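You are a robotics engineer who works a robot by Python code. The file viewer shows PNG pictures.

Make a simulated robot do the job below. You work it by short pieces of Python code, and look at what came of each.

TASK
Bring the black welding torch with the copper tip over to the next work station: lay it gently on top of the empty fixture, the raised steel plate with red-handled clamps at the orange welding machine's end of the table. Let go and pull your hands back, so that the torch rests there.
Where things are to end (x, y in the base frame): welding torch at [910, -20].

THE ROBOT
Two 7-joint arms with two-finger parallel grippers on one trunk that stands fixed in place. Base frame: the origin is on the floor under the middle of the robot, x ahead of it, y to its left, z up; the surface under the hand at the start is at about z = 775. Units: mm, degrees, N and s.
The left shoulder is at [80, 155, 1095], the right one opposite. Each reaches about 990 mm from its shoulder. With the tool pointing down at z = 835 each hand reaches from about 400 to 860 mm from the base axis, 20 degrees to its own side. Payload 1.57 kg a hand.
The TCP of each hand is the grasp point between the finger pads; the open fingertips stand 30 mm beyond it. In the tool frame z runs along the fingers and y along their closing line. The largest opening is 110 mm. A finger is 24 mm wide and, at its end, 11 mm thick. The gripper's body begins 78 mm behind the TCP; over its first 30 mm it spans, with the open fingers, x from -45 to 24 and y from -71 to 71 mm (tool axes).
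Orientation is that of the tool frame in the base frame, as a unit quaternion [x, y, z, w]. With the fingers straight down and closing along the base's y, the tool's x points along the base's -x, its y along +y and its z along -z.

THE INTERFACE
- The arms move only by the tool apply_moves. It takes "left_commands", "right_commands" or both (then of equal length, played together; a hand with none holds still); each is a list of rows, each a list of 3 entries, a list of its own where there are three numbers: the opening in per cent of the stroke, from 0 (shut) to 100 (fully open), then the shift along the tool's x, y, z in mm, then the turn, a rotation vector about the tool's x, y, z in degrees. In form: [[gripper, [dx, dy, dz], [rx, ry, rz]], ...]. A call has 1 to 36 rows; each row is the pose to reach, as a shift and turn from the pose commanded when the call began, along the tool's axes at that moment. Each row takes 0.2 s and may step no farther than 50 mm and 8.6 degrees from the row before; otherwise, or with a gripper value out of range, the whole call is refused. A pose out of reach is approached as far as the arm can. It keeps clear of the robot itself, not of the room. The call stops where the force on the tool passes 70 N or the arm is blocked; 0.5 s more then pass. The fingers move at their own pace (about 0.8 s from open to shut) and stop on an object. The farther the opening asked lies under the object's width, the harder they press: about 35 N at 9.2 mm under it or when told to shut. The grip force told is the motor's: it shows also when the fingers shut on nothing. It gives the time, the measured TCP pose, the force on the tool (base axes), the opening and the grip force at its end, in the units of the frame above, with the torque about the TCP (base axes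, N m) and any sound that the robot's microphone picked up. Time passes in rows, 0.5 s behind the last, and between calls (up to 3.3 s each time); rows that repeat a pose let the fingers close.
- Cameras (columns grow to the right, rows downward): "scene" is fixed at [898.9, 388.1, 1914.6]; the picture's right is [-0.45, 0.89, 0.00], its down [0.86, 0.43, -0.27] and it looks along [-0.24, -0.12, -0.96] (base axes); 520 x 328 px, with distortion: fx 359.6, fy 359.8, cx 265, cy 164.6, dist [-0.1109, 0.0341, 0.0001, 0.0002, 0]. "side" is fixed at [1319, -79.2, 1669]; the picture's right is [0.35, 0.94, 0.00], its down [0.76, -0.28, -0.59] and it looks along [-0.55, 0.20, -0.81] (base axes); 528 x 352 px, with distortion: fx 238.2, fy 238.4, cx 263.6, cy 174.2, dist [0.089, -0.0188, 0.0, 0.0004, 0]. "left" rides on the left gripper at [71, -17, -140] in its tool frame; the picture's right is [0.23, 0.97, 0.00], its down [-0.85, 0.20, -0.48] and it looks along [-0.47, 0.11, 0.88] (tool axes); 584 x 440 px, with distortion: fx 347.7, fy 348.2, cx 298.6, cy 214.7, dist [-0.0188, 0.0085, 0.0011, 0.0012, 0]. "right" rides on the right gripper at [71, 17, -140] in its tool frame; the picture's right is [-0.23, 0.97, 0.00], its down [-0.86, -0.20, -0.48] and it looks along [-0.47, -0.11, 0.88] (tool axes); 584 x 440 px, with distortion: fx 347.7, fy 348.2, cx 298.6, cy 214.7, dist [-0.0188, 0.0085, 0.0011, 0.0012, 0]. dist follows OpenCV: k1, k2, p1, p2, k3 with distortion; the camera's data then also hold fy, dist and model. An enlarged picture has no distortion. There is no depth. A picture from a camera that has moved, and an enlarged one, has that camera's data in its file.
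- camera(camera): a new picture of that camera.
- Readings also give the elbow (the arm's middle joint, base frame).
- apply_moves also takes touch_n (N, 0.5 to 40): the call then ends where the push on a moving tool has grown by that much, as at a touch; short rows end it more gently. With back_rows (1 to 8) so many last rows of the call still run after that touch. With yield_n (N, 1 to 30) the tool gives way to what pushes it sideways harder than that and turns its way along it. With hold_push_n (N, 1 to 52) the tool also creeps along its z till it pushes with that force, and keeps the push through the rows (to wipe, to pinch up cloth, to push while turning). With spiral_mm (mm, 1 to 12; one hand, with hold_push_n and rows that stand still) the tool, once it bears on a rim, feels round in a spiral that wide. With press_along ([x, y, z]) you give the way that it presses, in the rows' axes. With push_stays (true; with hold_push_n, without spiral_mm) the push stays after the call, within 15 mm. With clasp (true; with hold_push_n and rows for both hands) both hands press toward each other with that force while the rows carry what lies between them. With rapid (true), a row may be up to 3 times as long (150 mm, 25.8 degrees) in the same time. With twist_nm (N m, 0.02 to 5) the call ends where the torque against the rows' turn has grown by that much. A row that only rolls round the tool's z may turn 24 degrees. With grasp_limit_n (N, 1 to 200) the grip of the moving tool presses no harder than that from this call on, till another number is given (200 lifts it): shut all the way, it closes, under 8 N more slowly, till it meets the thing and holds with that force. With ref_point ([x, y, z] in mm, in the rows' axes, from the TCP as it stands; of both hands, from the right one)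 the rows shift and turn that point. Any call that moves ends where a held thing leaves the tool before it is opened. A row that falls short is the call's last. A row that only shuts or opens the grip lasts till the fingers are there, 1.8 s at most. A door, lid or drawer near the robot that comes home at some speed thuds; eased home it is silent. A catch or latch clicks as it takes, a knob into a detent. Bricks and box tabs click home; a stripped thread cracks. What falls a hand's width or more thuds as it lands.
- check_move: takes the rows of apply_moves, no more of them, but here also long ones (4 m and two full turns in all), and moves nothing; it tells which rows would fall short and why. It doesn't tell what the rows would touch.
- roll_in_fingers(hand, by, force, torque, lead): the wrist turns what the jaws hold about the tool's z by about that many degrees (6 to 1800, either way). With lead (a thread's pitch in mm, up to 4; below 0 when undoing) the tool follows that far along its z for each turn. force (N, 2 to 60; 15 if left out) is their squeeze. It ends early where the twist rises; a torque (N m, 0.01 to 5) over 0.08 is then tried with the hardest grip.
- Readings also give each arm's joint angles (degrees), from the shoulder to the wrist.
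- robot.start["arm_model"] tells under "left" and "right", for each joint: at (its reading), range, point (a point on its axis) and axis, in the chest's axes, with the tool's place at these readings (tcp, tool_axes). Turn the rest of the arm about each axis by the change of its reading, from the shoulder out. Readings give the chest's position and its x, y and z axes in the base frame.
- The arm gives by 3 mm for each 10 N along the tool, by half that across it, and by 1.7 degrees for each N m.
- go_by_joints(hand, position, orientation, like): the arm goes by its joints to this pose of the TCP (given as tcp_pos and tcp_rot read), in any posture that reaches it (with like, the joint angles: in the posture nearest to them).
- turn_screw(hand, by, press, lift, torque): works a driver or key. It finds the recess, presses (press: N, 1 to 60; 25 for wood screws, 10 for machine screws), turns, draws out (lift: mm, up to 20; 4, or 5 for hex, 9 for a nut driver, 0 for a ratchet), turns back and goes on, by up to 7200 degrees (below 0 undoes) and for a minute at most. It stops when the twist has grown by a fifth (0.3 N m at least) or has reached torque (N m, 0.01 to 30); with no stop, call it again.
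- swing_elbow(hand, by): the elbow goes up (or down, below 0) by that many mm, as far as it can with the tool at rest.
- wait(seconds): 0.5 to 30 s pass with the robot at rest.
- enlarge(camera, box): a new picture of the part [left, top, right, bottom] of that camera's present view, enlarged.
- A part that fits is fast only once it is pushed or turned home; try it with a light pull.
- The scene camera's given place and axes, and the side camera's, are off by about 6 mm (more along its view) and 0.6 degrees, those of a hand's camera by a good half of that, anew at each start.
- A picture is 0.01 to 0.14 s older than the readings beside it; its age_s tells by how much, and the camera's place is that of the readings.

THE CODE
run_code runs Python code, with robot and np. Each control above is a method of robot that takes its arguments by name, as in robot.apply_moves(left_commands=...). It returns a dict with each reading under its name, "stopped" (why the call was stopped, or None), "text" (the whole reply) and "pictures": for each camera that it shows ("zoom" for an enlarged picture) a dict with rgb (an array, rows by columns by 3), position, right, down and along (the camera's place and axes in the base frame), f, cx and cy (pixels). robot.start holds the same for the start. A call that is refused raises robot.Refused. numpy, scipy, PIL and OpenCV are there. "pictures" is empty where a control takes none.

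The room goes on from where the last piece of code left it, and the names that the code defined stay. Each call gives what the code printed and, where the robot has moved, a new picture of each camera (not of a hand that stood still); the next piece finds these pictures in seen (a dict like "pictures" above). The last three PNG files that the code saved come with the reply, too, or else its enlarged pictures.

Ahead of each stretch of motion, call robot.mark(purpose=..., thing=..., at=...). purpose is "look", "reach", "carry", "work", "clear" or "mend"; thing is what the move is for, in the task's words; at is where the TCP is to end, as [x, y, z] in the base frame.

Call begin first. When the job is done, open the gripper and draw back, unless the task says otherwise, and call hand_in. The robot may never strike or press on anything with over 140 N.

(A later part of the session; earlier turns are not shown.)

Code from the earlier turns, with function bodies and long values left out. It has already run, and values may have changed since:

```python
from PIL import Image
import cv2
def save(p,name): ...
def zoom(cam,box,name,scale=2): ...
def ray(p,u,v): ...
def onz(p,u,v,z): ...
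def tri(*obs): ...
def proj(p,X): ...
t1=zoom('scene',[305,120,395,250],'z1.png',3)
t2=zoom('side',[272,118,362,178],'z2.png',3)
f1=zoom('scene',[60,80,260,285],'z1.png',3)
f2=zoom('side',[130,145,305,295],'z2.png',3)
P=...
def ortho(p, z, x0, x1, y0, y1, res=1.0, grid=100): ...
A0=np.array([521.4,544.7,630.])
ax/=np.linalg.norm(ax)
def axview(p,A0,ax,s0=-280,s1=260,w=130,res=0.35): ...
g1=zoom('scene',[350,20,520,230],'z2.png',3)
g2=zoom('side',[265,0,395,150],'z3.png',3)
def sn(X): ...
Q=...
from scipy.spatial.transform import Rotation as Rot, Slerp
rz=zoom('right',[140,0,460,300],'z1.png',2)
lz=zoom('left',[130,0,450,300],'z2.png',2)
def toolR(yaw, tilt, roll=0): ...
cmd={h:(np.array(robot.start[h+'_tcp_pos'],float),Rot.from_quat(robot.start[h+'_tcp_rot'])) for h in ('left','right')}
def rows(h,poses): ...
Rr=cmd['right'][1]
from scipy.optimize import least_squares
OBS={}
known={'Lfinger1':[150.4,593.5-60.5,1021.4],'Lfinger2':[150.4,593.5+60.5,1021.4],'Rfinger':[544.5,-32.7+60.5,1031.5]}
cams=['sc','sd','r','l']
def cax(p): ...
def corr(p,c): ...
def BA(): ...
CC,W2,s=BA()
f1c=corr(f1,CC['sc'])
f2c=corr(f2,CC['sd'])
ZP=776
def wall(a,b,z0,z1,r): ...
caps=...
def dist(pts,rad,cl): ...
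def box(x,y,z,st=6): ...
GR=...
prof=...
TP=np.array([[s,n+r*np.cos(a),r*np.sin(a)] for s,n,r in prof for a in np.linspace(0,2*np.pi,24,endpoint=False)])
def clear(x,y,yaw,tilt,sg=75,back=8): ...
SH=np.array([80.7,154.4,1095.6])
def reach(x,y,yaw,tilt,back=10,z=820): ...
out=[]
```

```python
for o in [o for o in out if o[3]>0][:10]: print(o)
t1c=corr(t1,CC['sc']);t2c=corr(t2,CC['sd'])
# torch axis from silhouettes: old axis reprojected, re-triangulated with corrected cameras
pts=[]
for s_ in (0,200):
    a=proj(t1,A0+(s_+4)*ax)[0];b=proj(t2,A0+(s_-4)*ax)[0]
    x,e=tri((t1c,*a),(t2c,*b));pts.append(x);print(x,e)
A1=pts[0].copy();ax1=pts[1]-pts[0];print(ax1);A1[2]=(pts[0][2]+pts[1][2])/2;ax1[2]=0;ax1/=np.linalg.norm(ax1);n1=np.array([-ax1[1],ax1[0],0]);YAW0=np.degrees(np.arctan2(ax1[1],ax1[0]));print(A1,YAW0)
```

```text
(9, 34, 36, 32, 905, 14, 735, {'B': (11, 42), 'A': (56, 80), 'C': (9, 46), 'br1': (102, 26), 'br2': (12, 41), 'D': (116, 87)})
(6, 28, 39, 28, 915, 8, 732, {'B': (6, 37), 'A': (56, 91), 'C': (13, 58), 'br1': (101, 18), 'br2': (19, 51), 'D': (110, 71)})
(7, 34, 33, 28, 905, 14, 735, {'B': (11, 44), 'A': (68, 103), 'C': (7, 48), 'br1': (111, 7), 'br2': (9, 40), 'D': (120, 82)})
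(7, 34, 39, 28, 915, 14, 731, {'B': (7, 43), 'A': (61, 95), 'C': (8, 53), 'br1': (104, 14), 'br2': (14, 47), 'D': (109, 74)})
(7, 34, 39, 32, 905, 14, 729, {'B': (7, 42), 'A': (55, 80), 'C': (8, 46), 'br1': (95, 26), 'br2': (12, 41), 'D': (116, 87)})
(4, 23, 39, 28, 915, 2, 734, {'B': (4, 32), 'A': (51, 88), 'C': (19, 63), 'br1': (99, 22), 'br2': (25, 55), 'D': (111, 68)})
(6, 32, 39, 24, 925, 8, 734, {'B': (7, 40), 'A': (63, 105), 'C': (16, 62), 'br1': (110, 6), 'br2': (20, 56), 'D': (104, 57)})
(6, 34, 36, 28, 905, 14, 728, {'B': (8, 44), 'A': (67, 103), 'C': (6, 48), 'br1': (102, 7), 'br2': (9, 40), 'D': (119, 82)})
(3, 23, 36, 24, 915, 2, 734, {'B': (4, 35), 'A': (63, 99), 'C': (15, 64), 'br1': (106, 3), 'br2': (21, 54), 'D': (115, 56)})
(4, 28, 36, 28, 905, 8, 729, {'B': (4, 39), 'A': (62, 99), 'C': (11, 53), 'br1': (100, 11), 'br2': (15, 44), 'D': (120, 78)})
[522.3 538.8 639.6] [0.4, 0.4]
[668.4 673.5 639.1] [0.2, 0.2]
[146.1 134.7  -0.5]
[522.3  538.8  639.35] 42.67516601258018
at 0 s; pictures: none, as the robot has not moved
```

```python
TILT=35
def SN(s,n,z): return A1+s*ax1+n*n1+np.array([0,0,z])
def bez(cp,t):
    cp=[np.array(c,float) for c in cp]
    while len(cp)>1: cp=[(1-t)*a+t*b for a,b in zip(cp[:-1],cp[1:])]
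    return cp[0]
def ease(N,a=0.25,b=0.3):
    t=(np.arange(N)+0.5)/N; v=np.minimum(1,np.minimum(t/a if a else 1,(1-t)/b if b else 1)); return np.cumsum(v)/v.sum()
def along(cp,us):
    ts=np.linspace(0,1,400);pp=np.array([bez(cp,t) for t in ts]);L=np.r_[0,np.cumsum(np.linalg.norm(np.diff(pp,axis=0),axis=1))]
    return [bez(cp,np.interp(u*L[-1],L,ts)) for u in us]
def slerp(Ra,Rb,u): return Ra*Rot.from_rotvec((Ra.inv()*Rb).as_rotvec()*u)
def steps(h,poses):
    pp=[cmd[h]]+[(np.array(p),R) for g,p,R in poses]
    return round(max(np.linalg.norm(a[0]-b[0]) for a,b in zip(pp[:-1],pp[1:])),1),round(max(np.degrees((a[1].inv()*b[1]).magnitude()) for a,b in zip(pp[:-1],pp[1:])),1)
def go(L=None,Rw=None,**kw):
    a={}
    if L: a['left_commands']=rows('left',L)
    if Rw: a['right_commands']=rows('right',Rw)
    r=robot.apply_moves(**a,**kw)
    for h,ps in (('left',L),('right',Rw)):
        if ps:
            cmd[h]=(np.array(r[h+'_tcp_pos'],float),Rot.from_quat(r[h+'_tcp_rot'])) if r['stopped'] else (np.array(ps[-1][1],float),ps[-1][2])
    print(r['text']);return r
Rg=toolR(YAW0,TILT)
us=ease(18)
pre=SN(-10,0,150)
pp=along([cmd['left'][0],SN(-130,90,415),SN(-60,-10,340),pre],us)
L=[(100,p,slerp(cmd['left'][1],Rg,min(1,u/0.85))) for p,u in zip(pp,us)]
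Rw=[(100,cmd['right'][0]+(np.array([480,-280,1061.5])-cmd['right'][0])*u,Rr) for u in us]
print(steps('left',L),steps('right',Rw))
for g,p,R in L[::2]: d=p-A1; print(np.round([d@ax1,d@n1,d[2]]))
c=robot.check_move(left_commands=rows('left',L),right_commands=rows('right',Rw));print(c['text'])
if c['text'].startswith('every row'):
    robot.mark(purpose='reach',thing='welding torch',at=pre.round(1).tolist())
    r=go(L,Rw)
```

```text
(np.float64(39.3), np.float64(4.9)) (np.float64(19.5), np.float64(0.0))
[-234.  288.  412.]
[-218.  258.  412.]
[-184.  197.  406.]
[-145.  130.  390.]
[-106.   71.  357.]
[-68.  27. 305.]
[-37.   4. 237.]
[-19.  -1. 182.]
[-11.  -0. 154.]
every row is in reach
time: 4.8
left_tcp_pos: [513.2, 531.5, 790.1]
left_tcp_rot: [-0.347, 0.889, 0.109, 0.278]
left_force: [0.4, 0.0, 0.4]
left_torque: [0.01, -0.01, 0.01]
left_opening: 109.7
left_grasp_force: 0.1
left_joint angles: [31.3, 43.8, -13.0, 118.8, -0.5, -22.9, 3.6]
left_elbow: [327.9, 355.5, 1322.3]
right_tcp_pos: [478.5, -282.4, 1061.4]
right_tcp_rot: [0.0, 1.0, -0.001, -0.001]
right_force: [0.7, -0.4, -0.3]
right_torque: [-0.04, -0.01, 0.01]
right_opening: 110.0
right_grasp_force: 0.0
right_joint angles: [2.4, 8.2, -11.7, 114.5, -8.9, 55.5, -9.1]
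right_elbow: [172.6, -232.0, 1468.9]
left joints allow a turn about the tool's z of: [290.0, -300.0]
right joints allow a turn about the tool's z of: [260.0, -160.0]
chest position: [82.9, 0.7, 1095.3]
chest axes: [[1.0, 0.0, -0.0028], [0.0, 1.0, -0.0005], [0.0028, 0.0005, 1.0]]
at 5 s; pictures: scene, right, left, side
```

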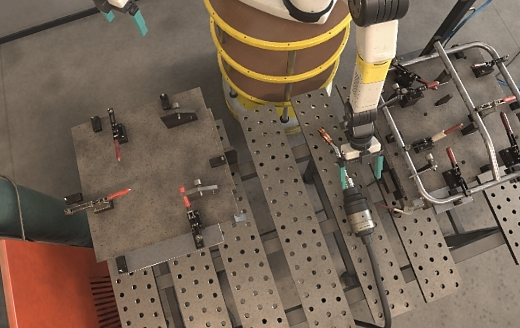

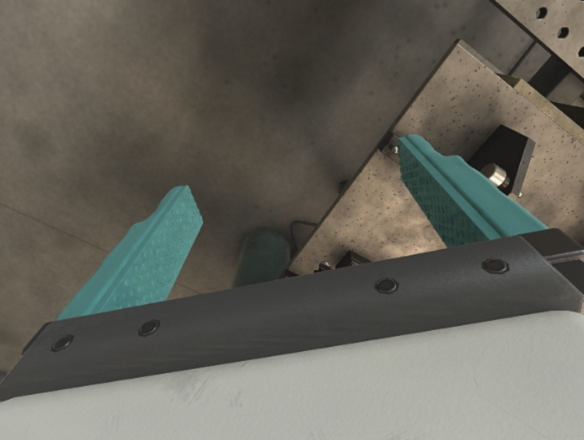

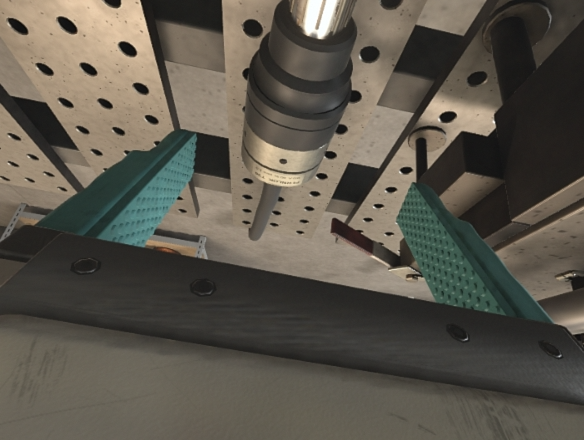

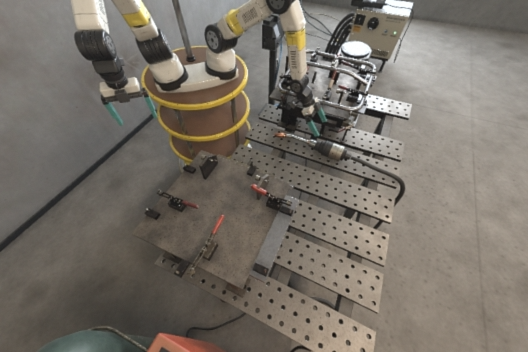

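```python
print(cmd['left'][0])
lz2=zoom('left',[170,0,470,280],'z1.png',2)
def draw_torch(p,A,axv,name,src):
    im=np.array(Image.open(src)); nv=np.cross([0,0,1],axv);nv/=np.linalg.norm(nv);uv_=np.cross(axv,nv)
    for s_,r_ in [(-40,20),(-3,29),(25,36),(48,43),(90,43),(156,43),(205,18)]:
        a=np.linspace(0,2*np.pi,60);pts=A+s_*axv+r_*(np.cos(a)[:,None]*nv+np.sin(a)[:,None]*uv_)
        for u,v in proj(p,pts): cv2.circle(im,(int(round(u)),int(round(v))),1,(0,255,0),-1)
    Image.fromarray(im).save(name)
draw_torch(corr(lz2,CC['l']),A1,ax1,'z1.png','z1.png')
h1=zoom('scene',[300,100,440,250],'z2.png',2)
h2=zoom('side',[260,70,370,170],'z3.png',2)
```

```text
[514.94791536 532.02158931 789.35      ]
at 5 s; pictures: z1.png, z2.png, z3.png
```

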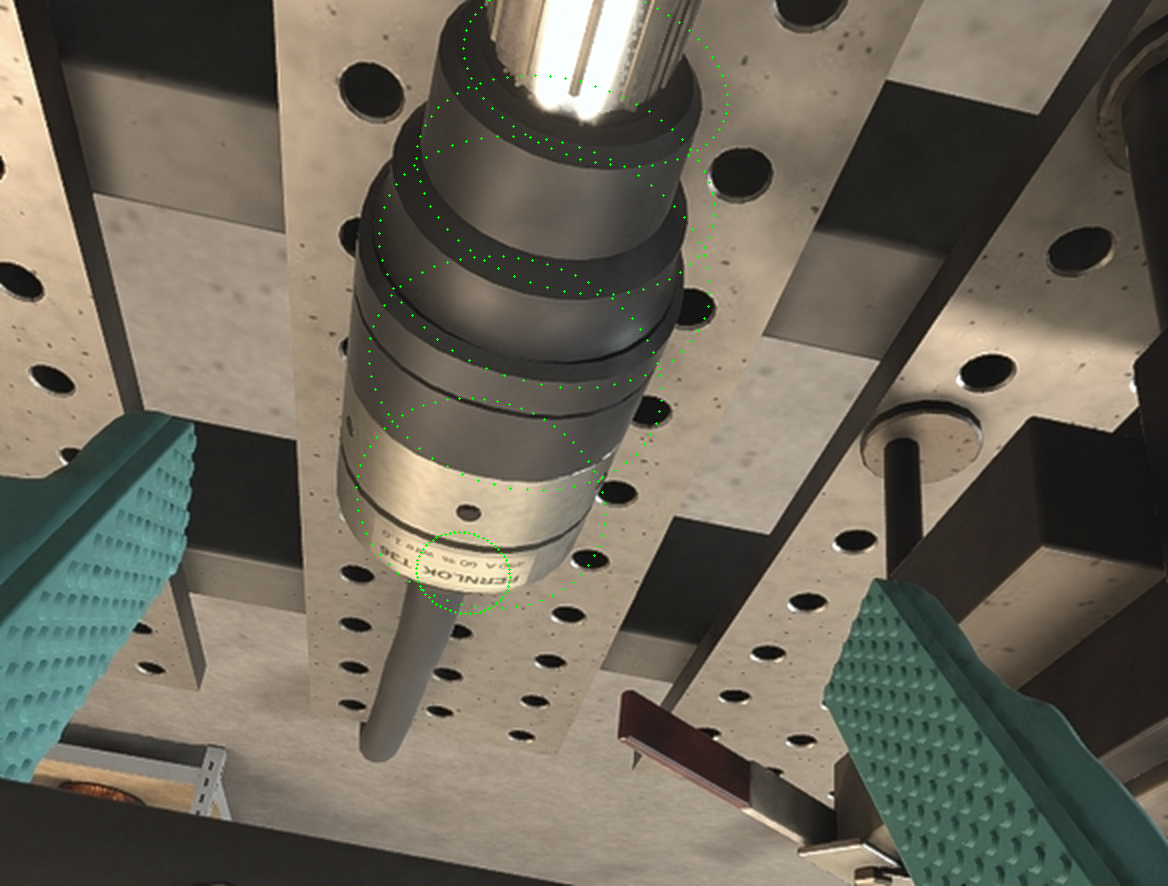

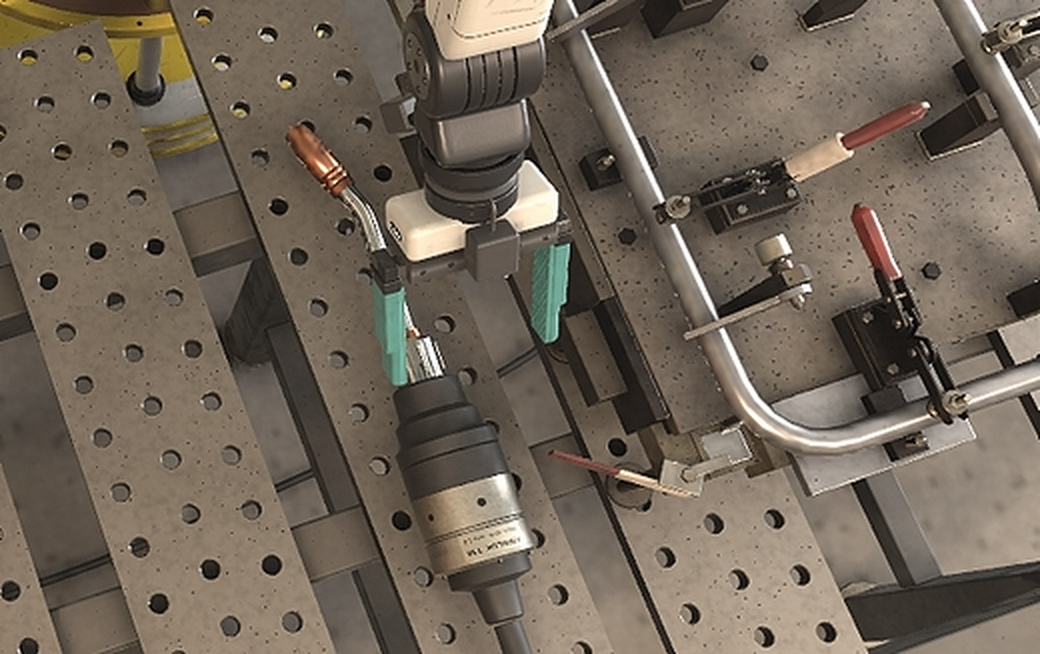

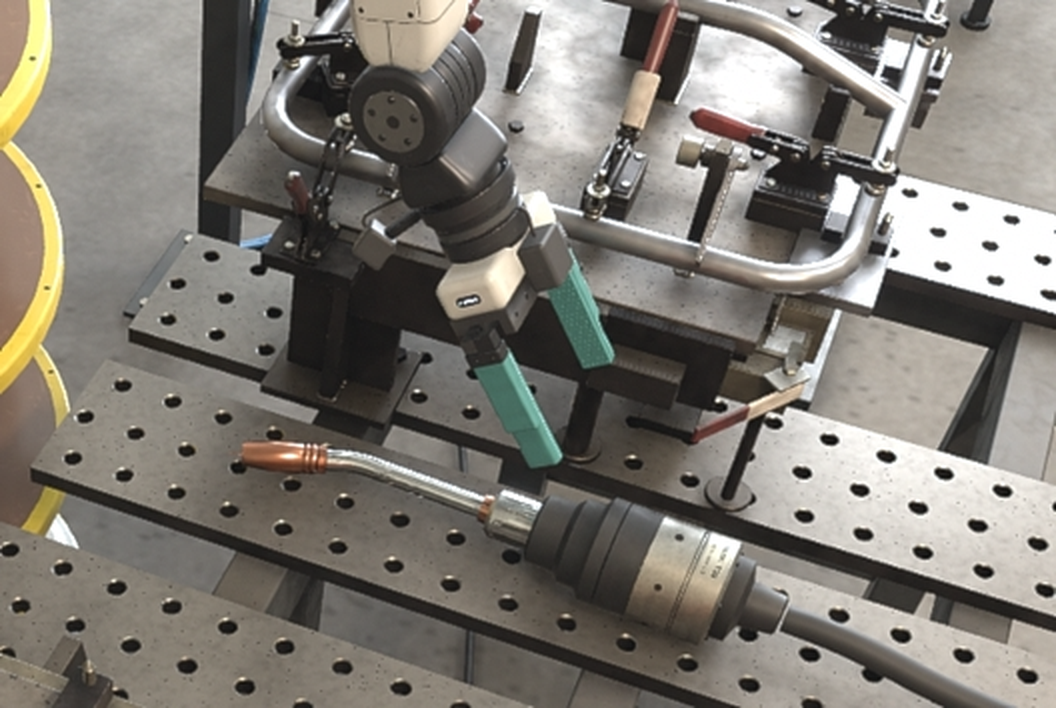

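```python
OBS['screw1'].append(('l',lz2,469,513));OBS['screw2'].append(('l',lz2,349,427))
OBS['lever tip'].append(('l',lz2,620,738))
OBS['block c1'].append(('l',lz2,1043,546))
pm=np.array(r['left_tcp_pos']);Rm=Rot.from_quat(r['left_tcp_rot'])
OBS['LF3']=[('sc',h1,399,383),('sd',h2,543,464)];known['LF3']=pm+Rm.apply([0,-60.5,30])
OBS['LF4']=[('sc',h1,548,340),('sd',h2,601,363)];known['LF4']=pm+Rm.apply([0,60.5,30])
CC,W2,s=BA(); print(s.cost)
for c in cams: print(c,CC[c].round(2))
for k in ['c1','c2','c3','nut','cable start','screw1','screw2','wire','lever tip','block c1','clampB tip','clampC tip','br1 bottom','LF3','LF4']: print(k,W2[k].round(1),np.round(known.get(k,0),1))
t1c=corr(t1,CC['sc']);t2c=corr(t2,CC['sd'])
pts=[]
for s_ in (0,200):
    a=proj(t1,A0+(s_+4)*ax)[0];b=proj(t2,A0+(s_-4)*ax)[0]
    x,e=tri((t1c,*a),(t2c,*b));pts.append(x);print(x,e)
A1=pts[0].copy();ax1=pts[1]-pts[0];A1[2]=(pts[0][2]+pts[1][2])/2;ax1[2]=0;ax1/=np.linalg.norm(ax1);n1=np.array([-ax1[1],ax1[0],0]);YAW0=np.degrees(np.arctan2(ax1[1],ax1[0]));print(A1,YAW0)
lz2=zoom('left',[170,0,470,280],'z1.png',2)
lzc=corr(lz2,CC['l'])
draw_torch(lzc,A1,ax1,'z1.png','z1.png')
for uv in [(352,320),(341,440),(650,372),(600,485)]:
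    o,d=ray(lzc,*uv);m=np.cross(d,ax1);m/=np.linalg.norm(m);print(uv,(o-A1)@m)
for k in ['lever tip','block c1','block c2']: d=W2[k]-A1;print(k,np.round([d@ax1,d@n1,d[2]]))
```

```text
19.82034602835145
sc [-0.6  -0.95  1.37  0.26 -0.29  0.15]
sd [-2.43 -1.25 -2.15  0.05  0.02  0.24]
r [ 0.22  0.15  0.47 -0.01  0.02  0.03]
l [-0.74  0.23  3.44  0.06 -0.22  0.03]
c1 [463.4 -96.1 779.5] 0
c2 [ 797.8 -429.   780.2] 0
c3 [1134.   -93.1  779.2] 0
nut [492.1 505.8 641.3] 0
cable start [675.1 674.  637.8] 0
screw1 [605.4 608.3 683. ] 0
screw2 [631.1 579.8 662.8] 0
wire [357.4 332.4 640. ] 0
lever tip [563.  630.1 749.3] 0
block c1 [457.6 600.6 743.8] 0
clampB tip [887.9 -85.3 859.6] 0
clampC tip [807.4  53.7 869.6] 0
br1 bottom [ 646.7 -114.7  780.6] 0
LF3 [566.6 498.7 764.8] [566.8 498.6 765.4]
LF4 [484.9 589.4 765.5] [484.8 587.6 765.5]
[524.8 536.2 640.1] [0.3, 0.3]
[671.  670.2 639.3] [0.2, 0.2]
[524.8 536.2 639.7] 42.50689759346114
(352, 320) 44.3615401928293
(341, 440) 45.25601445988833
(650, 372) -39.27250594135732
(600, 485) -38.81526063597393
lever tip [ 92.  43. 110.]
block c1 [ -6.  93. 104.]
block c2 [ 64.  97. 104.]
at 5 s; pictures: z1.png
```

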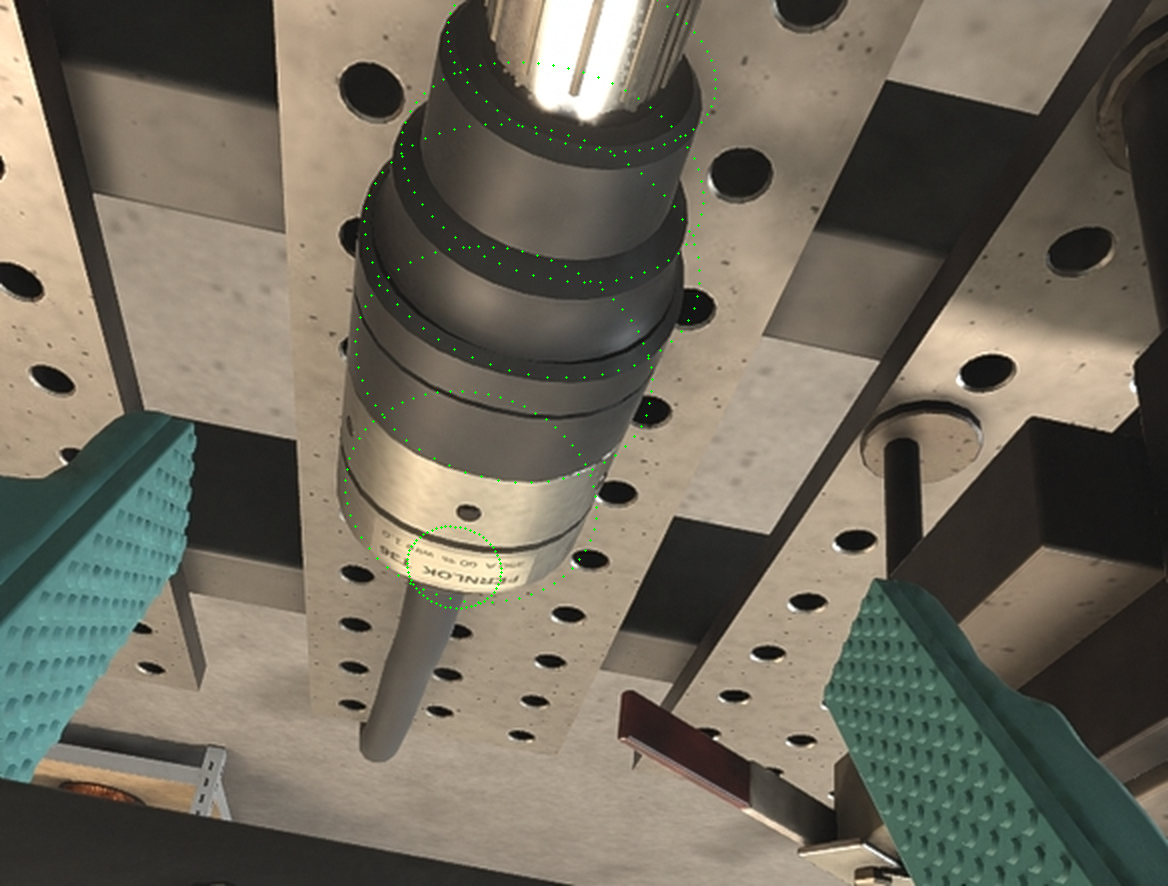

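```python
A1=A1-2.5*n1; A1[2]=638
Rg=toolR(YAW0,TILT)
G=SN(77,0,0)-Rg.apply([0,0,9])
us=ease(9,0.25,0.45)
p0,R0=cmd['left']
L=[(100,p0+(G-p0)*u,slerp(R0,Rg,u)) for u in us]+[(0,G,Rg)]
print(G,steps('left',L))
robot.mark(purpose='reach',thing='welding torch',at=G.round(1).tolist())
r=go(L)
```

```text
[579.44774511 582.89630818 645.3723684 ] (np.float64(28.3), np.float64(0.0))
time: 8.0
left_tcp_pos: [577.9, 582.1, 646.9]
left_tcp_rot: [-0.345, 0.888, 0.109, 0.283]
left_force: [1.1, 0.1, -0.2]
left_torque: [0.01, -0.01, -0.02]
left_opening: 84.0
left_grasp_force: 34.8
left_joint angles: [35.7, 67.4, -10.3, 92.0, -0.8, -20.3, 4.9]
left_elbow: [383.6, 396.1, 1174.7]
right_tcp_pos: [478.6, -282.2, 1061.4]
right_tcp_rot: [0.0, 1.0, -0.001, -0.001]
right_force: [-0.5, -0.6, -0.1]
right_torque: [0.0, 0.0, -0.01]
right_opening: 110.0
right_grasp_force: 0.0
right_joint angles: [2.4, 8.1, -11.7, 114.6, -8.9, 55.5, -9.1]
right_elbow: [172.7, -226.7, 1471.9]
left joints allow a turn about the tool's z of: [290.0, -300.0]
chest position: [83.2, 0.8, 1095.2]
chest axes: [[1.0, 0.0, -0.0031], [0.0, 1.0, -0.0007], [0.0031, 0.0007, 1.0]]
at 8 s; pictures: scene, left, side
```

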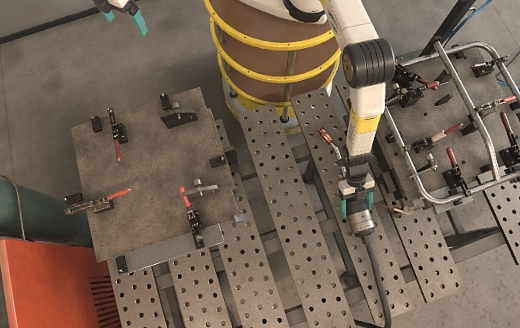

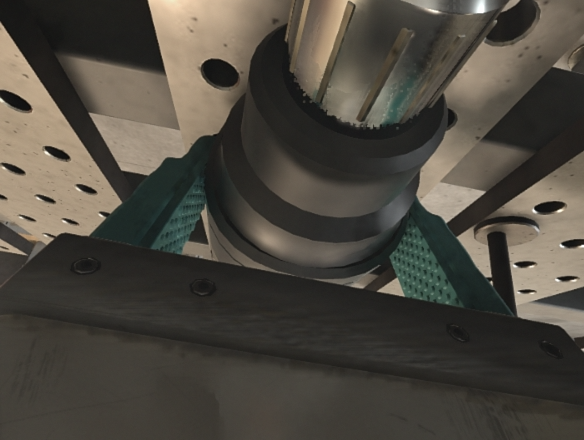

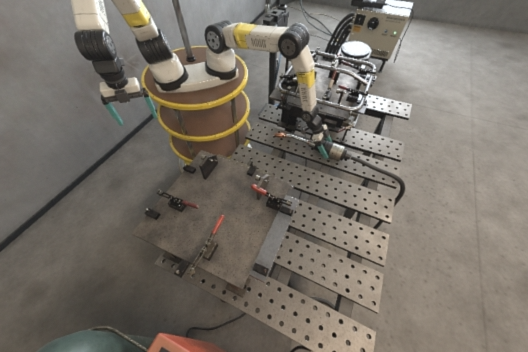

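```python
grip_pic=seen['left']
us=ease(9,0.5,0.3)
end=G-70*n1+[0,0,100]
L=[(0,p,Rg) for p in along([G,G+[0,0,55],end],us)]
print(steps('left',L))
robot.mark(purpose='carry',thing='welding torch',at=end.round(1).tolist())
r=go(L)
h2=zoom('side',[260,80,440,240],'z3.png',2)
```

```text
(np.float64(23.4), np.float64(0.0))
time: 10.1
left_tcp_pos: [624.5, 532.2, 746.7]
left_tcp_rot: [-0.346, 0.889, 0.108, 0.281]
left_force: [0.3, -0.5, -0.3]
left_torque: [0.0, 0.0, -0.01]
left_opening: 52.1
left_grasp_force: 0.0
left_joint angles: [22.9, 56.3, -16.1, 98.7, 7.2, -13.4, 5.4]
left_elbow: [395.1, 328.5, 1254.8]
right_tcp_pos: [478.7, -282.4, 1061.3]
right_tcp_rot: [0.0, 1.0, -0.001, -0.001]
right_force: [0.0, 0.4, 0.2]
right_torque: [0.0, 0.01, -0.01]
right_opening: 110.0
right_grasp_force: 0.1
right_joint angles: [2.4, 8.1, -11.7, 114.6, -8.9, 55.5, -9.1]
right_elbow: [172.7, -226.7, 1471.9]
left joints allow a turn about the tool's z of: [310.0, -300.0]
chest position: [83.3, 0.6, 1095.2]
chest axes: [[1.0, 0.0001, -0.0032], [-0.0001, 1.0, -0.0004], [0.0032, 0.0004, 1.0]]
stopped in row 9 (left hand): the held thing left the tool; the commanded pose is now the measured one
at 10 s; pictures: scene, left, side, z3.png
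```

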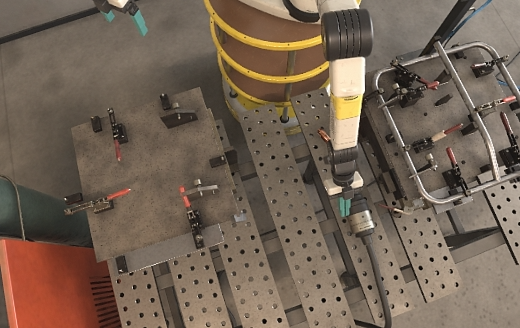

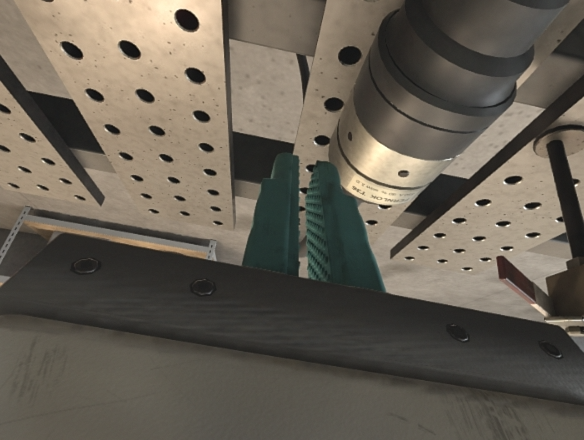

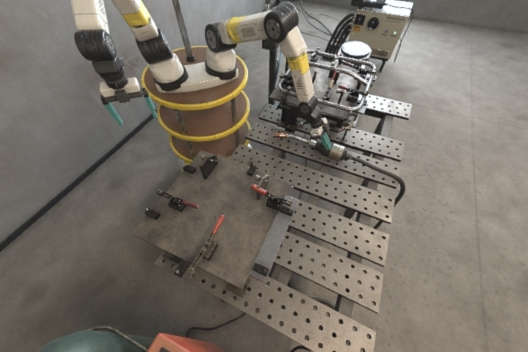

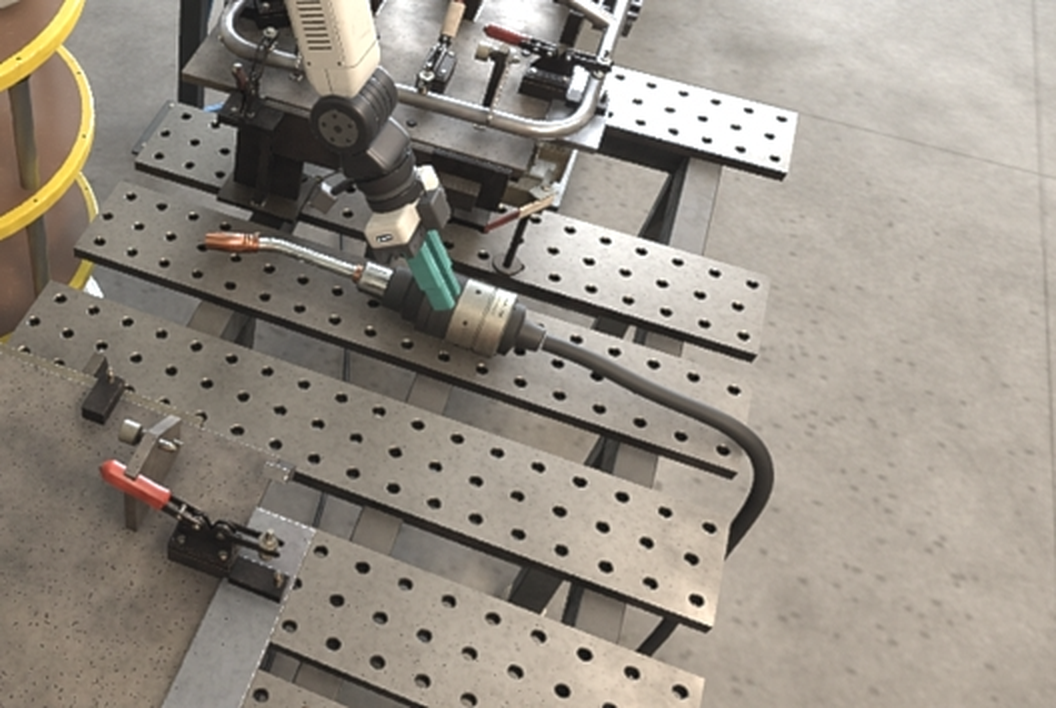

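```python
u1=zoom('scene',[305,120,395,250],'z1.png',3)
u2=zoom('side',[272,118,362,178],'z2.png',3)
lz3=zoom('left',[270,0,584,240],'z3.png',2)
draw_torch(corr(lz3,CC['l']),A1,ax1,'z3.png','z3.png')
```

```text
at 10 s; pictures: z1.png, z2.png, z3.png
```

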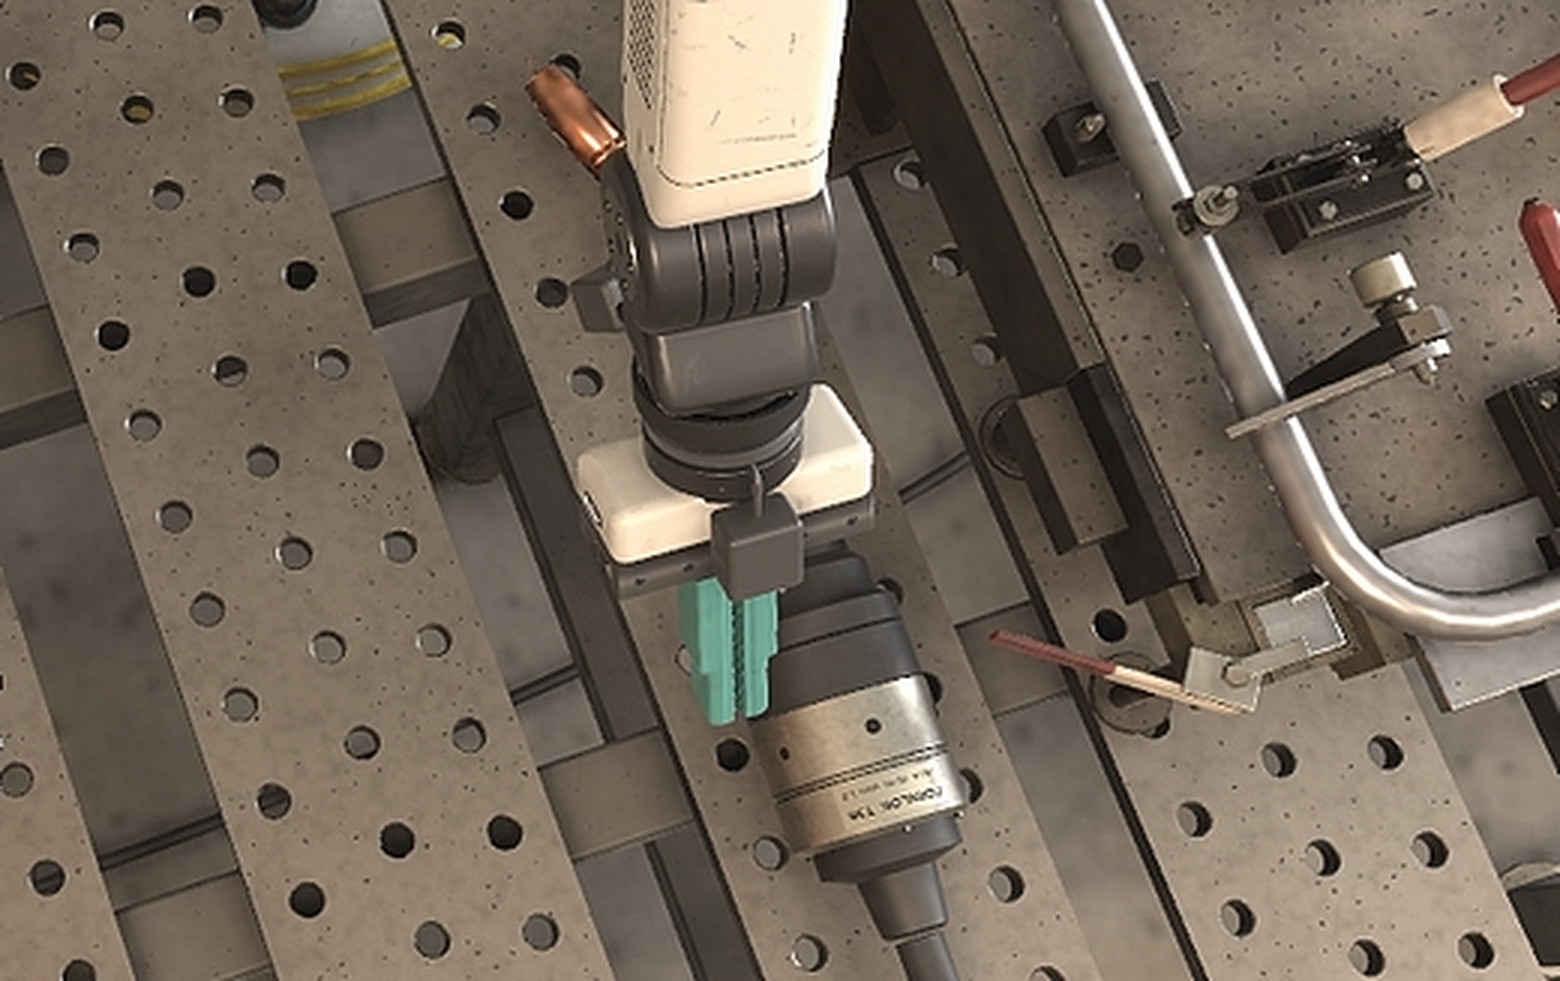

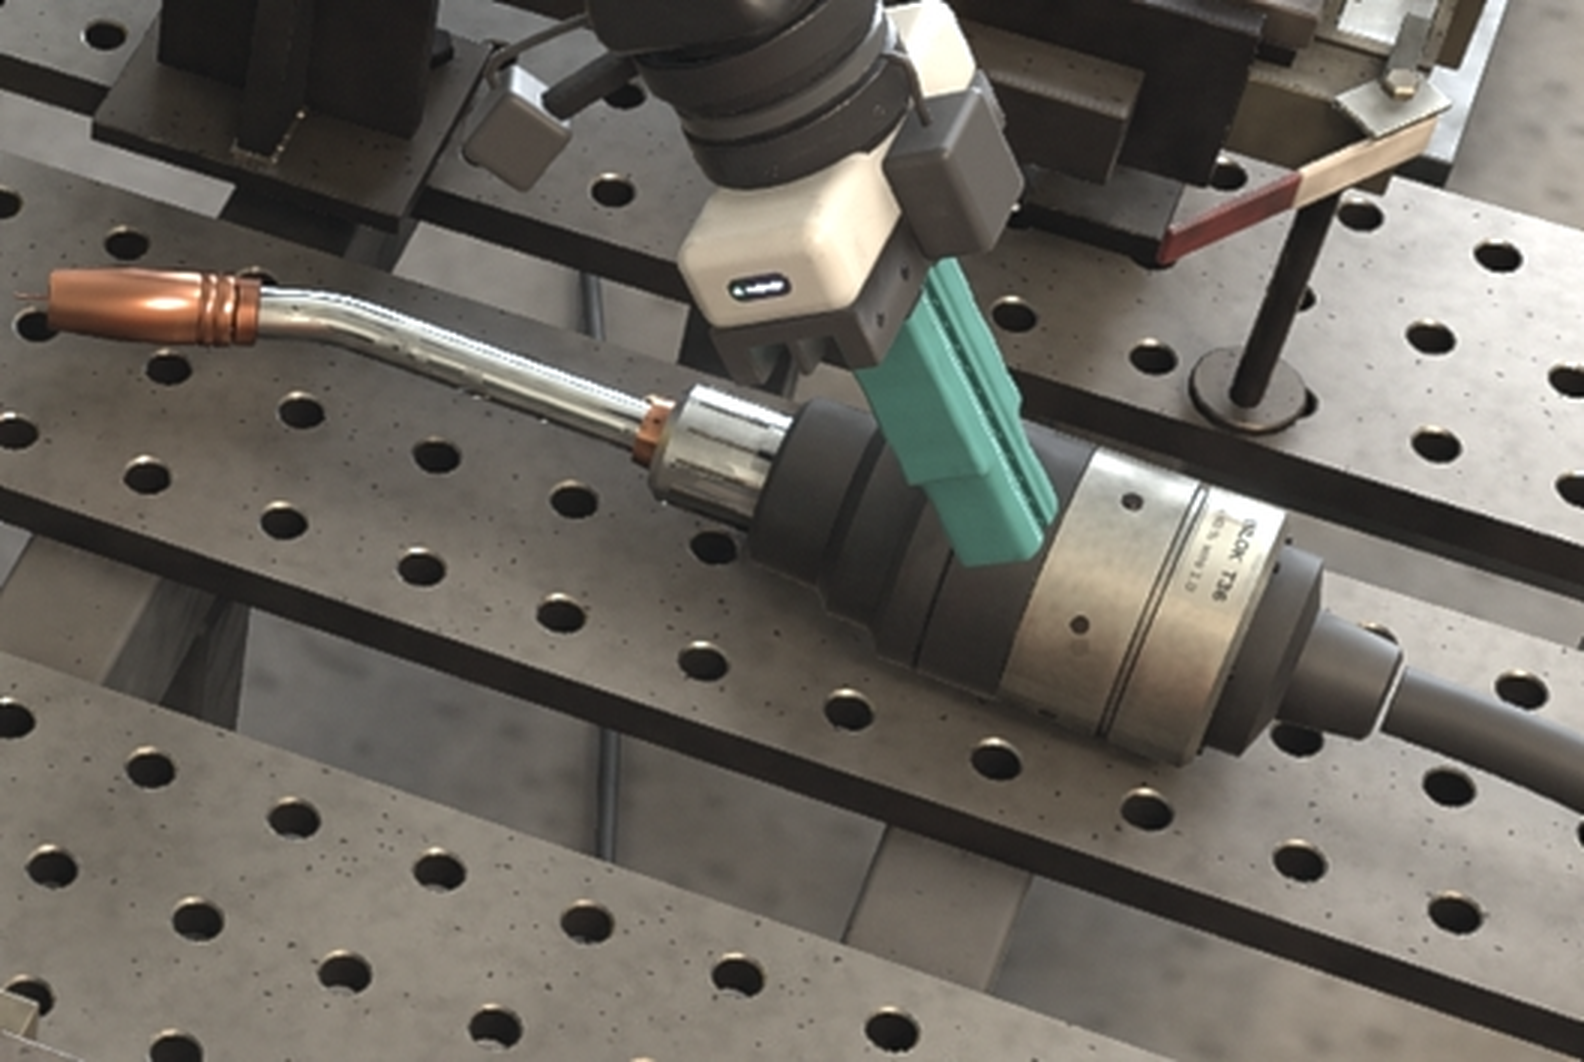

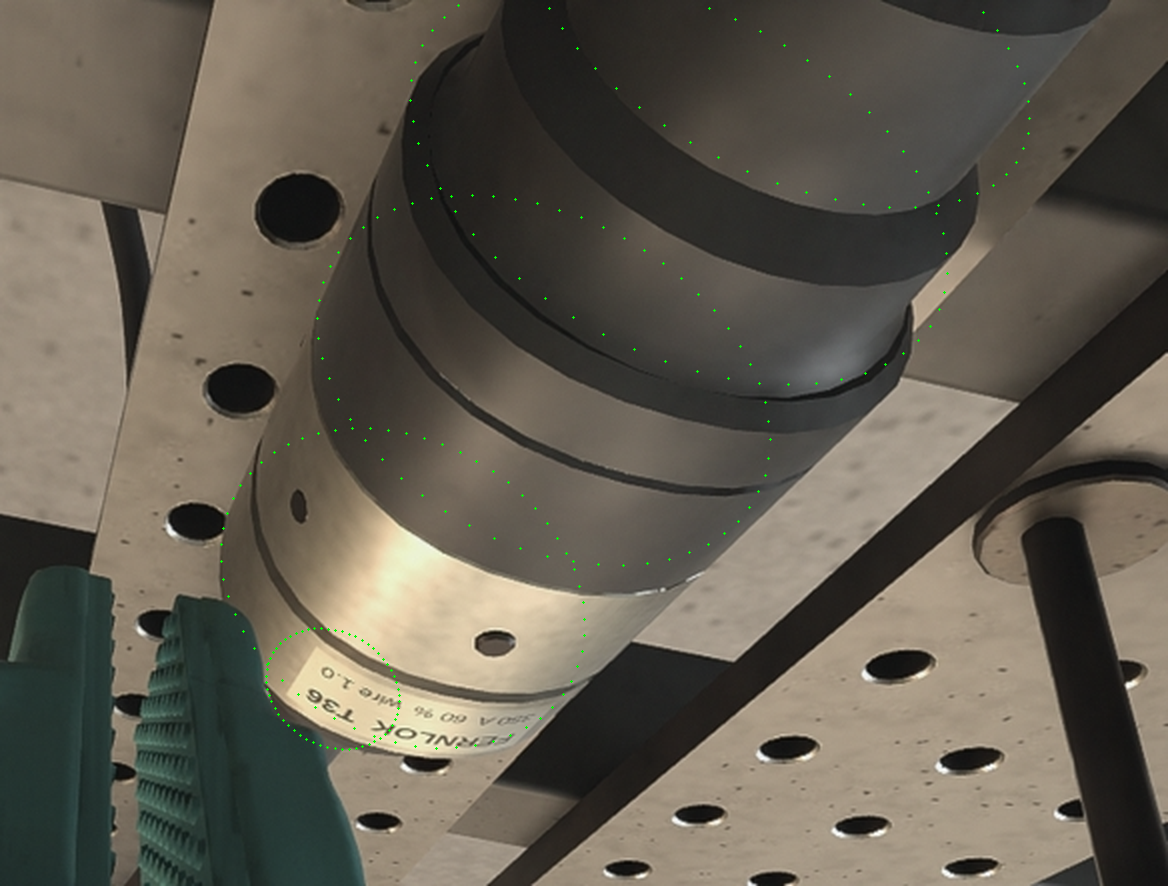

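```python
A1=A1+4*ax1
def path(segs,us):
    pp=np.vstack([[bez(cp,t) for t in np.linspace(0,1,200)] for cp in segs]);Ls=np.r_[0,np.cumsum(np.linalg.norm(np.diff(pp,axis=0),axis=1))]
    return [np.array([np.interp(u*Ls[-1],Ls,pp[:,i]) for i in range(3)]) for u in us]
zt=Rg.apply([0,0,1])
G=SN(82,0,0)+5*zt
p0,R0=cmd['left']
us=ease(15,0.3,0.3)
pp=path([[p0,SN(30,-55,112),G-135*zt,G-95*zt],[G-95*zt,G]],us)
for p in pp: d=p-A1; print(np.round([d@ax1,d@n1,d[2]]),end=' ')
L=[(100,p,slerp(R0,Rg,min(1,2*u))) for p,u in zip(pp,us)]+[(0,G,Rg)]
print(steps('left',L))
robot.mark(purpose='mend',thing='welding torch',at=G.round(1).tolist())
r=go(L)
```

```text
[ 65. -67. 109.] [ 59. -64. 109.] [ 50. -59. 110.] [ 39. -49. 109.] [ 28. -33. 106.] [ 22. -17.  99.] [23. -3. 87.] [33.  0. 71.] [44.  0. 55.] [54. -0. 39.] [65.  0. 24.] [74. -0. 12.] [80.  0.  3.] [84.  0. -2.] [85.  0. -4.] (np.float64(19.1), np.float64(0.0))
time: 14.8
left_tcp_pos: [591.2, 595.1, 632.8]
left_tcp_rot: [-0.344, 0.89, 0.108, 0.279]
left_force: [0.8, -2.6, 0.6]
left_torque: [0.13, -0.54, -0.17]
left_opening: 84.1
left_grasp_force: 35.5
left_joint angles: [36.2, 70.2, -10.4, 86.3, -1.6, -17.0, 5.8]
left_elbow: [385.1, 398.0, 1153.0]
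right_tcp_pos: [478.7, -282.2, 1061.4]
right_tcp_rot: [0.0, 1.0, -0.001, -0.001]
right_force: [1.0, 0.0, 0.0]
right_torque: [-0.01, -0.01, -0.02]
right_opening: 110.0
right_grasp_force: 0.0
right_joint angles: [2.4, 8.1, -11.7, 114.6, -8.9, 55.5, -9.1]
right_elbow: [172.7, -226.7, 1471.9]
left joints allow a turn about the tool's z of: [290.0, -300.0]
chest position: [83.3, 0.7, 1095.2]
chest axes: [[1.0, -0.0001, -0.0032], [0.0001, 1.0, -0.0006], [0.0032, 0.0006, 1.0]]
at 15 s; pictures: scene, left, side
```

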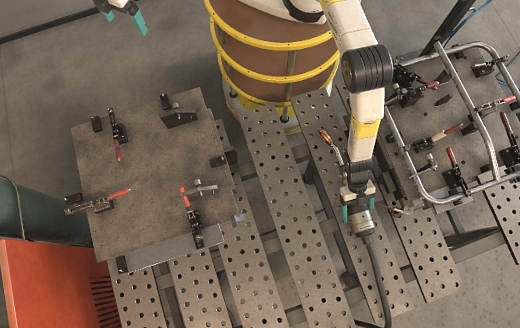

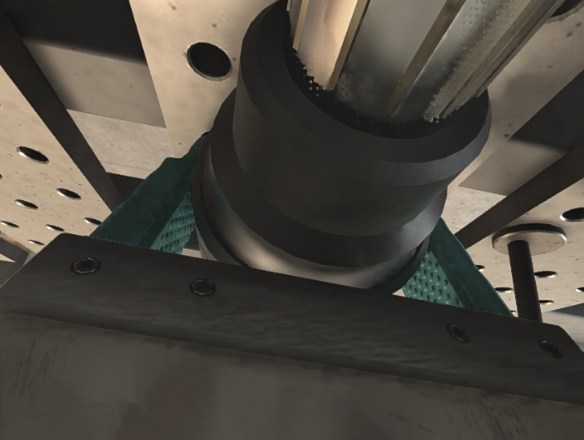

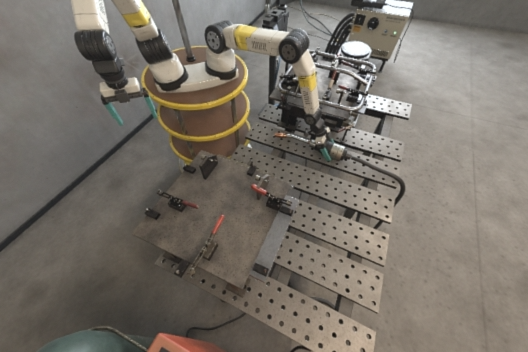

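```python
grip_pic=seen['left']
v0=zoom('side',[272,118,362,178],'z1.png',2)
def ft(r,yaw):
    Rz=Rot.from_euler('z',-yaw,degrees=True); print('F(s,n,z)',Rz.apply(r['left_force']).round(1),'T',Rz.apply(r['left_torque']).round(2))
L=[(0,G+[0,0,z],Rg) for z in (1.5,4,7,9,10)]
robot.mark(purpose='carry',thing='welding torch',at=(G+[0,0,10]).round(1).tolist())
r=go(L); ft(r,YAW0); print(G)
v1=zoom('side',[272,118,362,178],'z2.png',2)
```

```text
time: 15.9
left_tcp_pos: [589.8, 593.5, 635.1]
left_tcp_rot: [-0.344, 0.891, 0.108, 0.277]
left_force: [3.1, 1.9, -16.3]
left_torque: [0.07, -0.04, -0.03]
left_opening: 84.1
left_grasp_force: 35.1
left_joint angles: [36.1, 69.7, -10.5, 86.9, -1.6, -16.9, 5.7]
left_elbow: [381.3, 396.7, 1157.1]
right_tcp_pos: [479.8, -280.9, 1060.7]
right_tcp_rot: [0.0, 1.0, -0.001, -0.001]
right_force: [0.0, 0.3, 0.3]
right_torque: [0.02, 0.02, 0.01]
right_opening: 110.0
right_grasp_force: 0.1
right_joint angles: [2.5, 8.0, -11.7, 114.7, -8.8, 55.4, -9.2]
right_elbow: [172.7, -226.7, 1471.9]
left joints allow a turn about the tool's z of: [300.0, -300.0]
chest position: [83.9, 1.4, 1095.2]
chest axes: [[1.0, 0.0001, -0.0039], [-0.0001, 1.0, -0.0014], [0.0039, 0.0014, 1.0]]
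F(s,n,z) [  3.6  -0.7 -16.3] T [ 0.02 -0.08 -0.03]
[592.00224468 594.40316824 633.90423978]
at 16 s; pictures: scene, side, z1.png, z2.png
```

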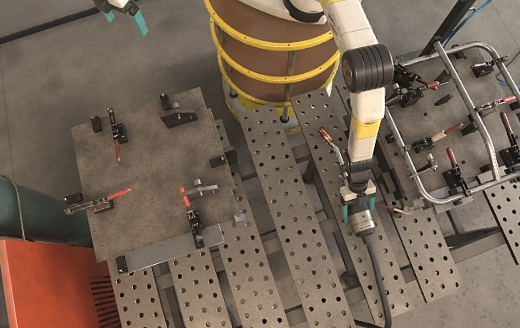

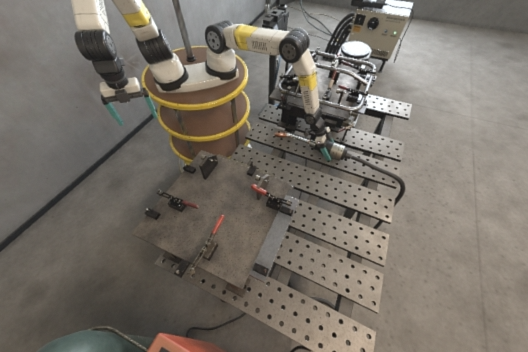

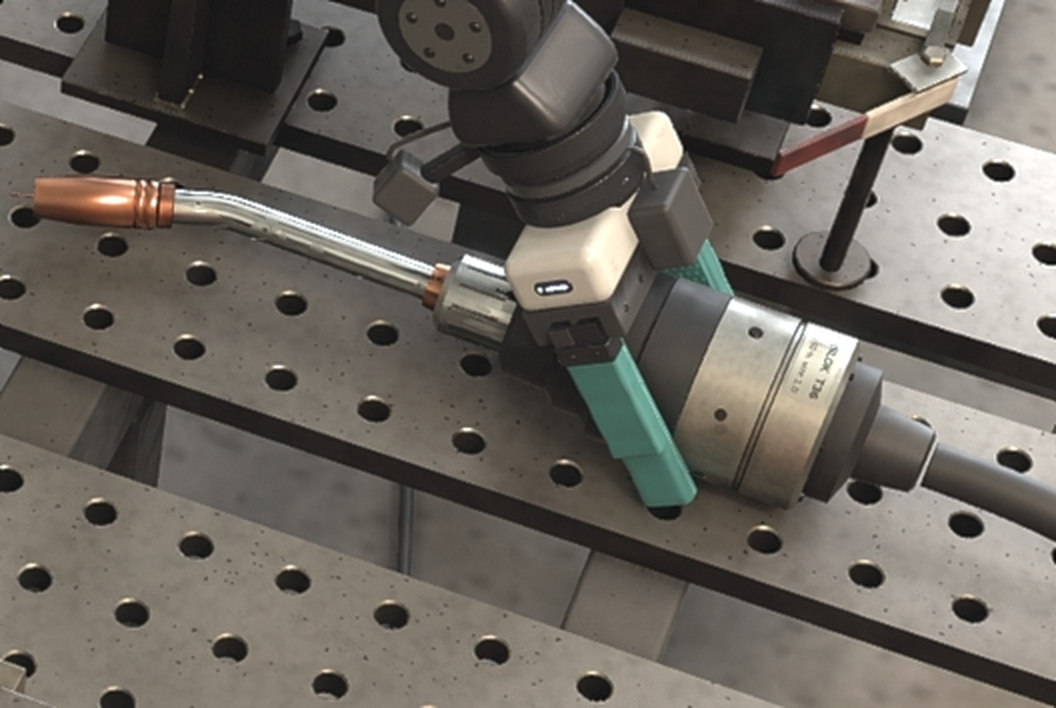

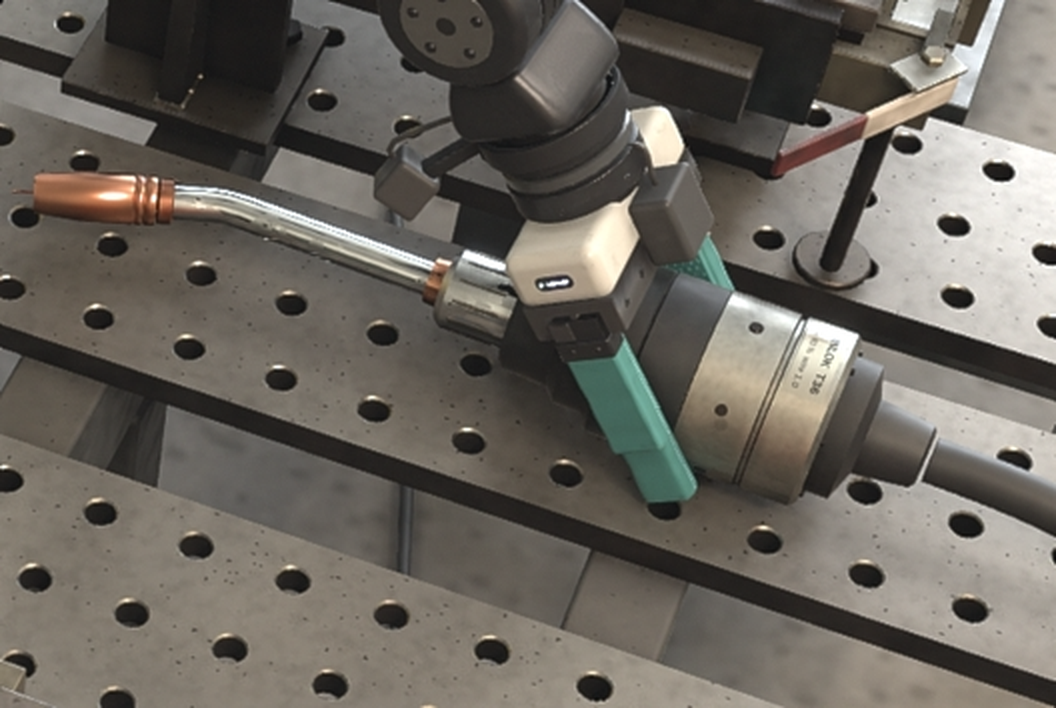

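```python
r=robot.wait(seconds=1); print(r['text']); ft(r,YAW0)
now=robot.camera(camera='left')['pictures']['left']
def slip(a,b):
    ga=cv2.cvtColor(np.asarray(a['rgb']).astype(np.uint8),cv2.COLOR_RGB2GRAY);gb=cv2.cvtColor(np.asarray(b['rgb']).astype(np.uint8),cv2.COLOR_RGB2GRAY)
    ea=cv2.Canny(cv2.GaussianBlur(ga,(0,0),1.2),12,30)
    im=np.asarray(b['rgb']).astype(np.float32); im=(255*(im/255)**0.7).astype(np.uint8)
    im=cv2.resize(im,None,fx=2,fy=2,interpolation=cv2.INTER_CUBIC)
    ys,xs=np.nonzero(ea); im[2*ys,2*xs]=(0,255,0)
    return im
Image.fromarray(slip(grip_pic,now)).save('z1.png')
v1=zoom('side',[272,118,362,178],'z2.png',2)
```

```text
time: 16.9
left_tcp_pos: [589.9, 593.6, 635.8]
left_tcp_rot: [-0.344, 0.891, 0.107, 0.277]
left_force: [3.0, 2.6, -16.0]
left_mean force: [2.66, 1.94, -16.39]
left_torque: [0.08, -0.06, -0.04]
left_opening: 84.1
left_grasp_force: 35.0
left_joint angles: [36.0, 69.7, -10.5, 87.1, -1.6, -17.1, 5.7]
left_elbow: [381.3, 396.7, 1157.1]
right_tcp_pos: [479.9, -280.9, 1060.7]
right_tcp_rot: [0.0, 1.0, -0.001, -0.001]
right_force: [0.4, 0.2, 0.2]
right_mean force: [-0.24, -0.08, 0.11]
right_torque: [-0.05, 0.02, 0.0]
right_opening: 110.0
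right_grasp_force: 0.0
right_joint angles: [2.5, 8.0, -11.7, 114.7, -8.8, 55.5, -9.2]
right_elbow: [172.7, -226.7, 1471.9]
chest position: [84.0, 1.4, 1095.2]
chest axes: [[1.0, 0.0, -0.0039], [0.0, 1.0, -0.0015], [0.0039, 0.0015, 1.0]]
F(s,n,z) [  4.   -0.1 -16. ] T [ 0.02 -0.1  -0.04]
at 17 s; pictures: scene, side, z1.png, z2.png
```

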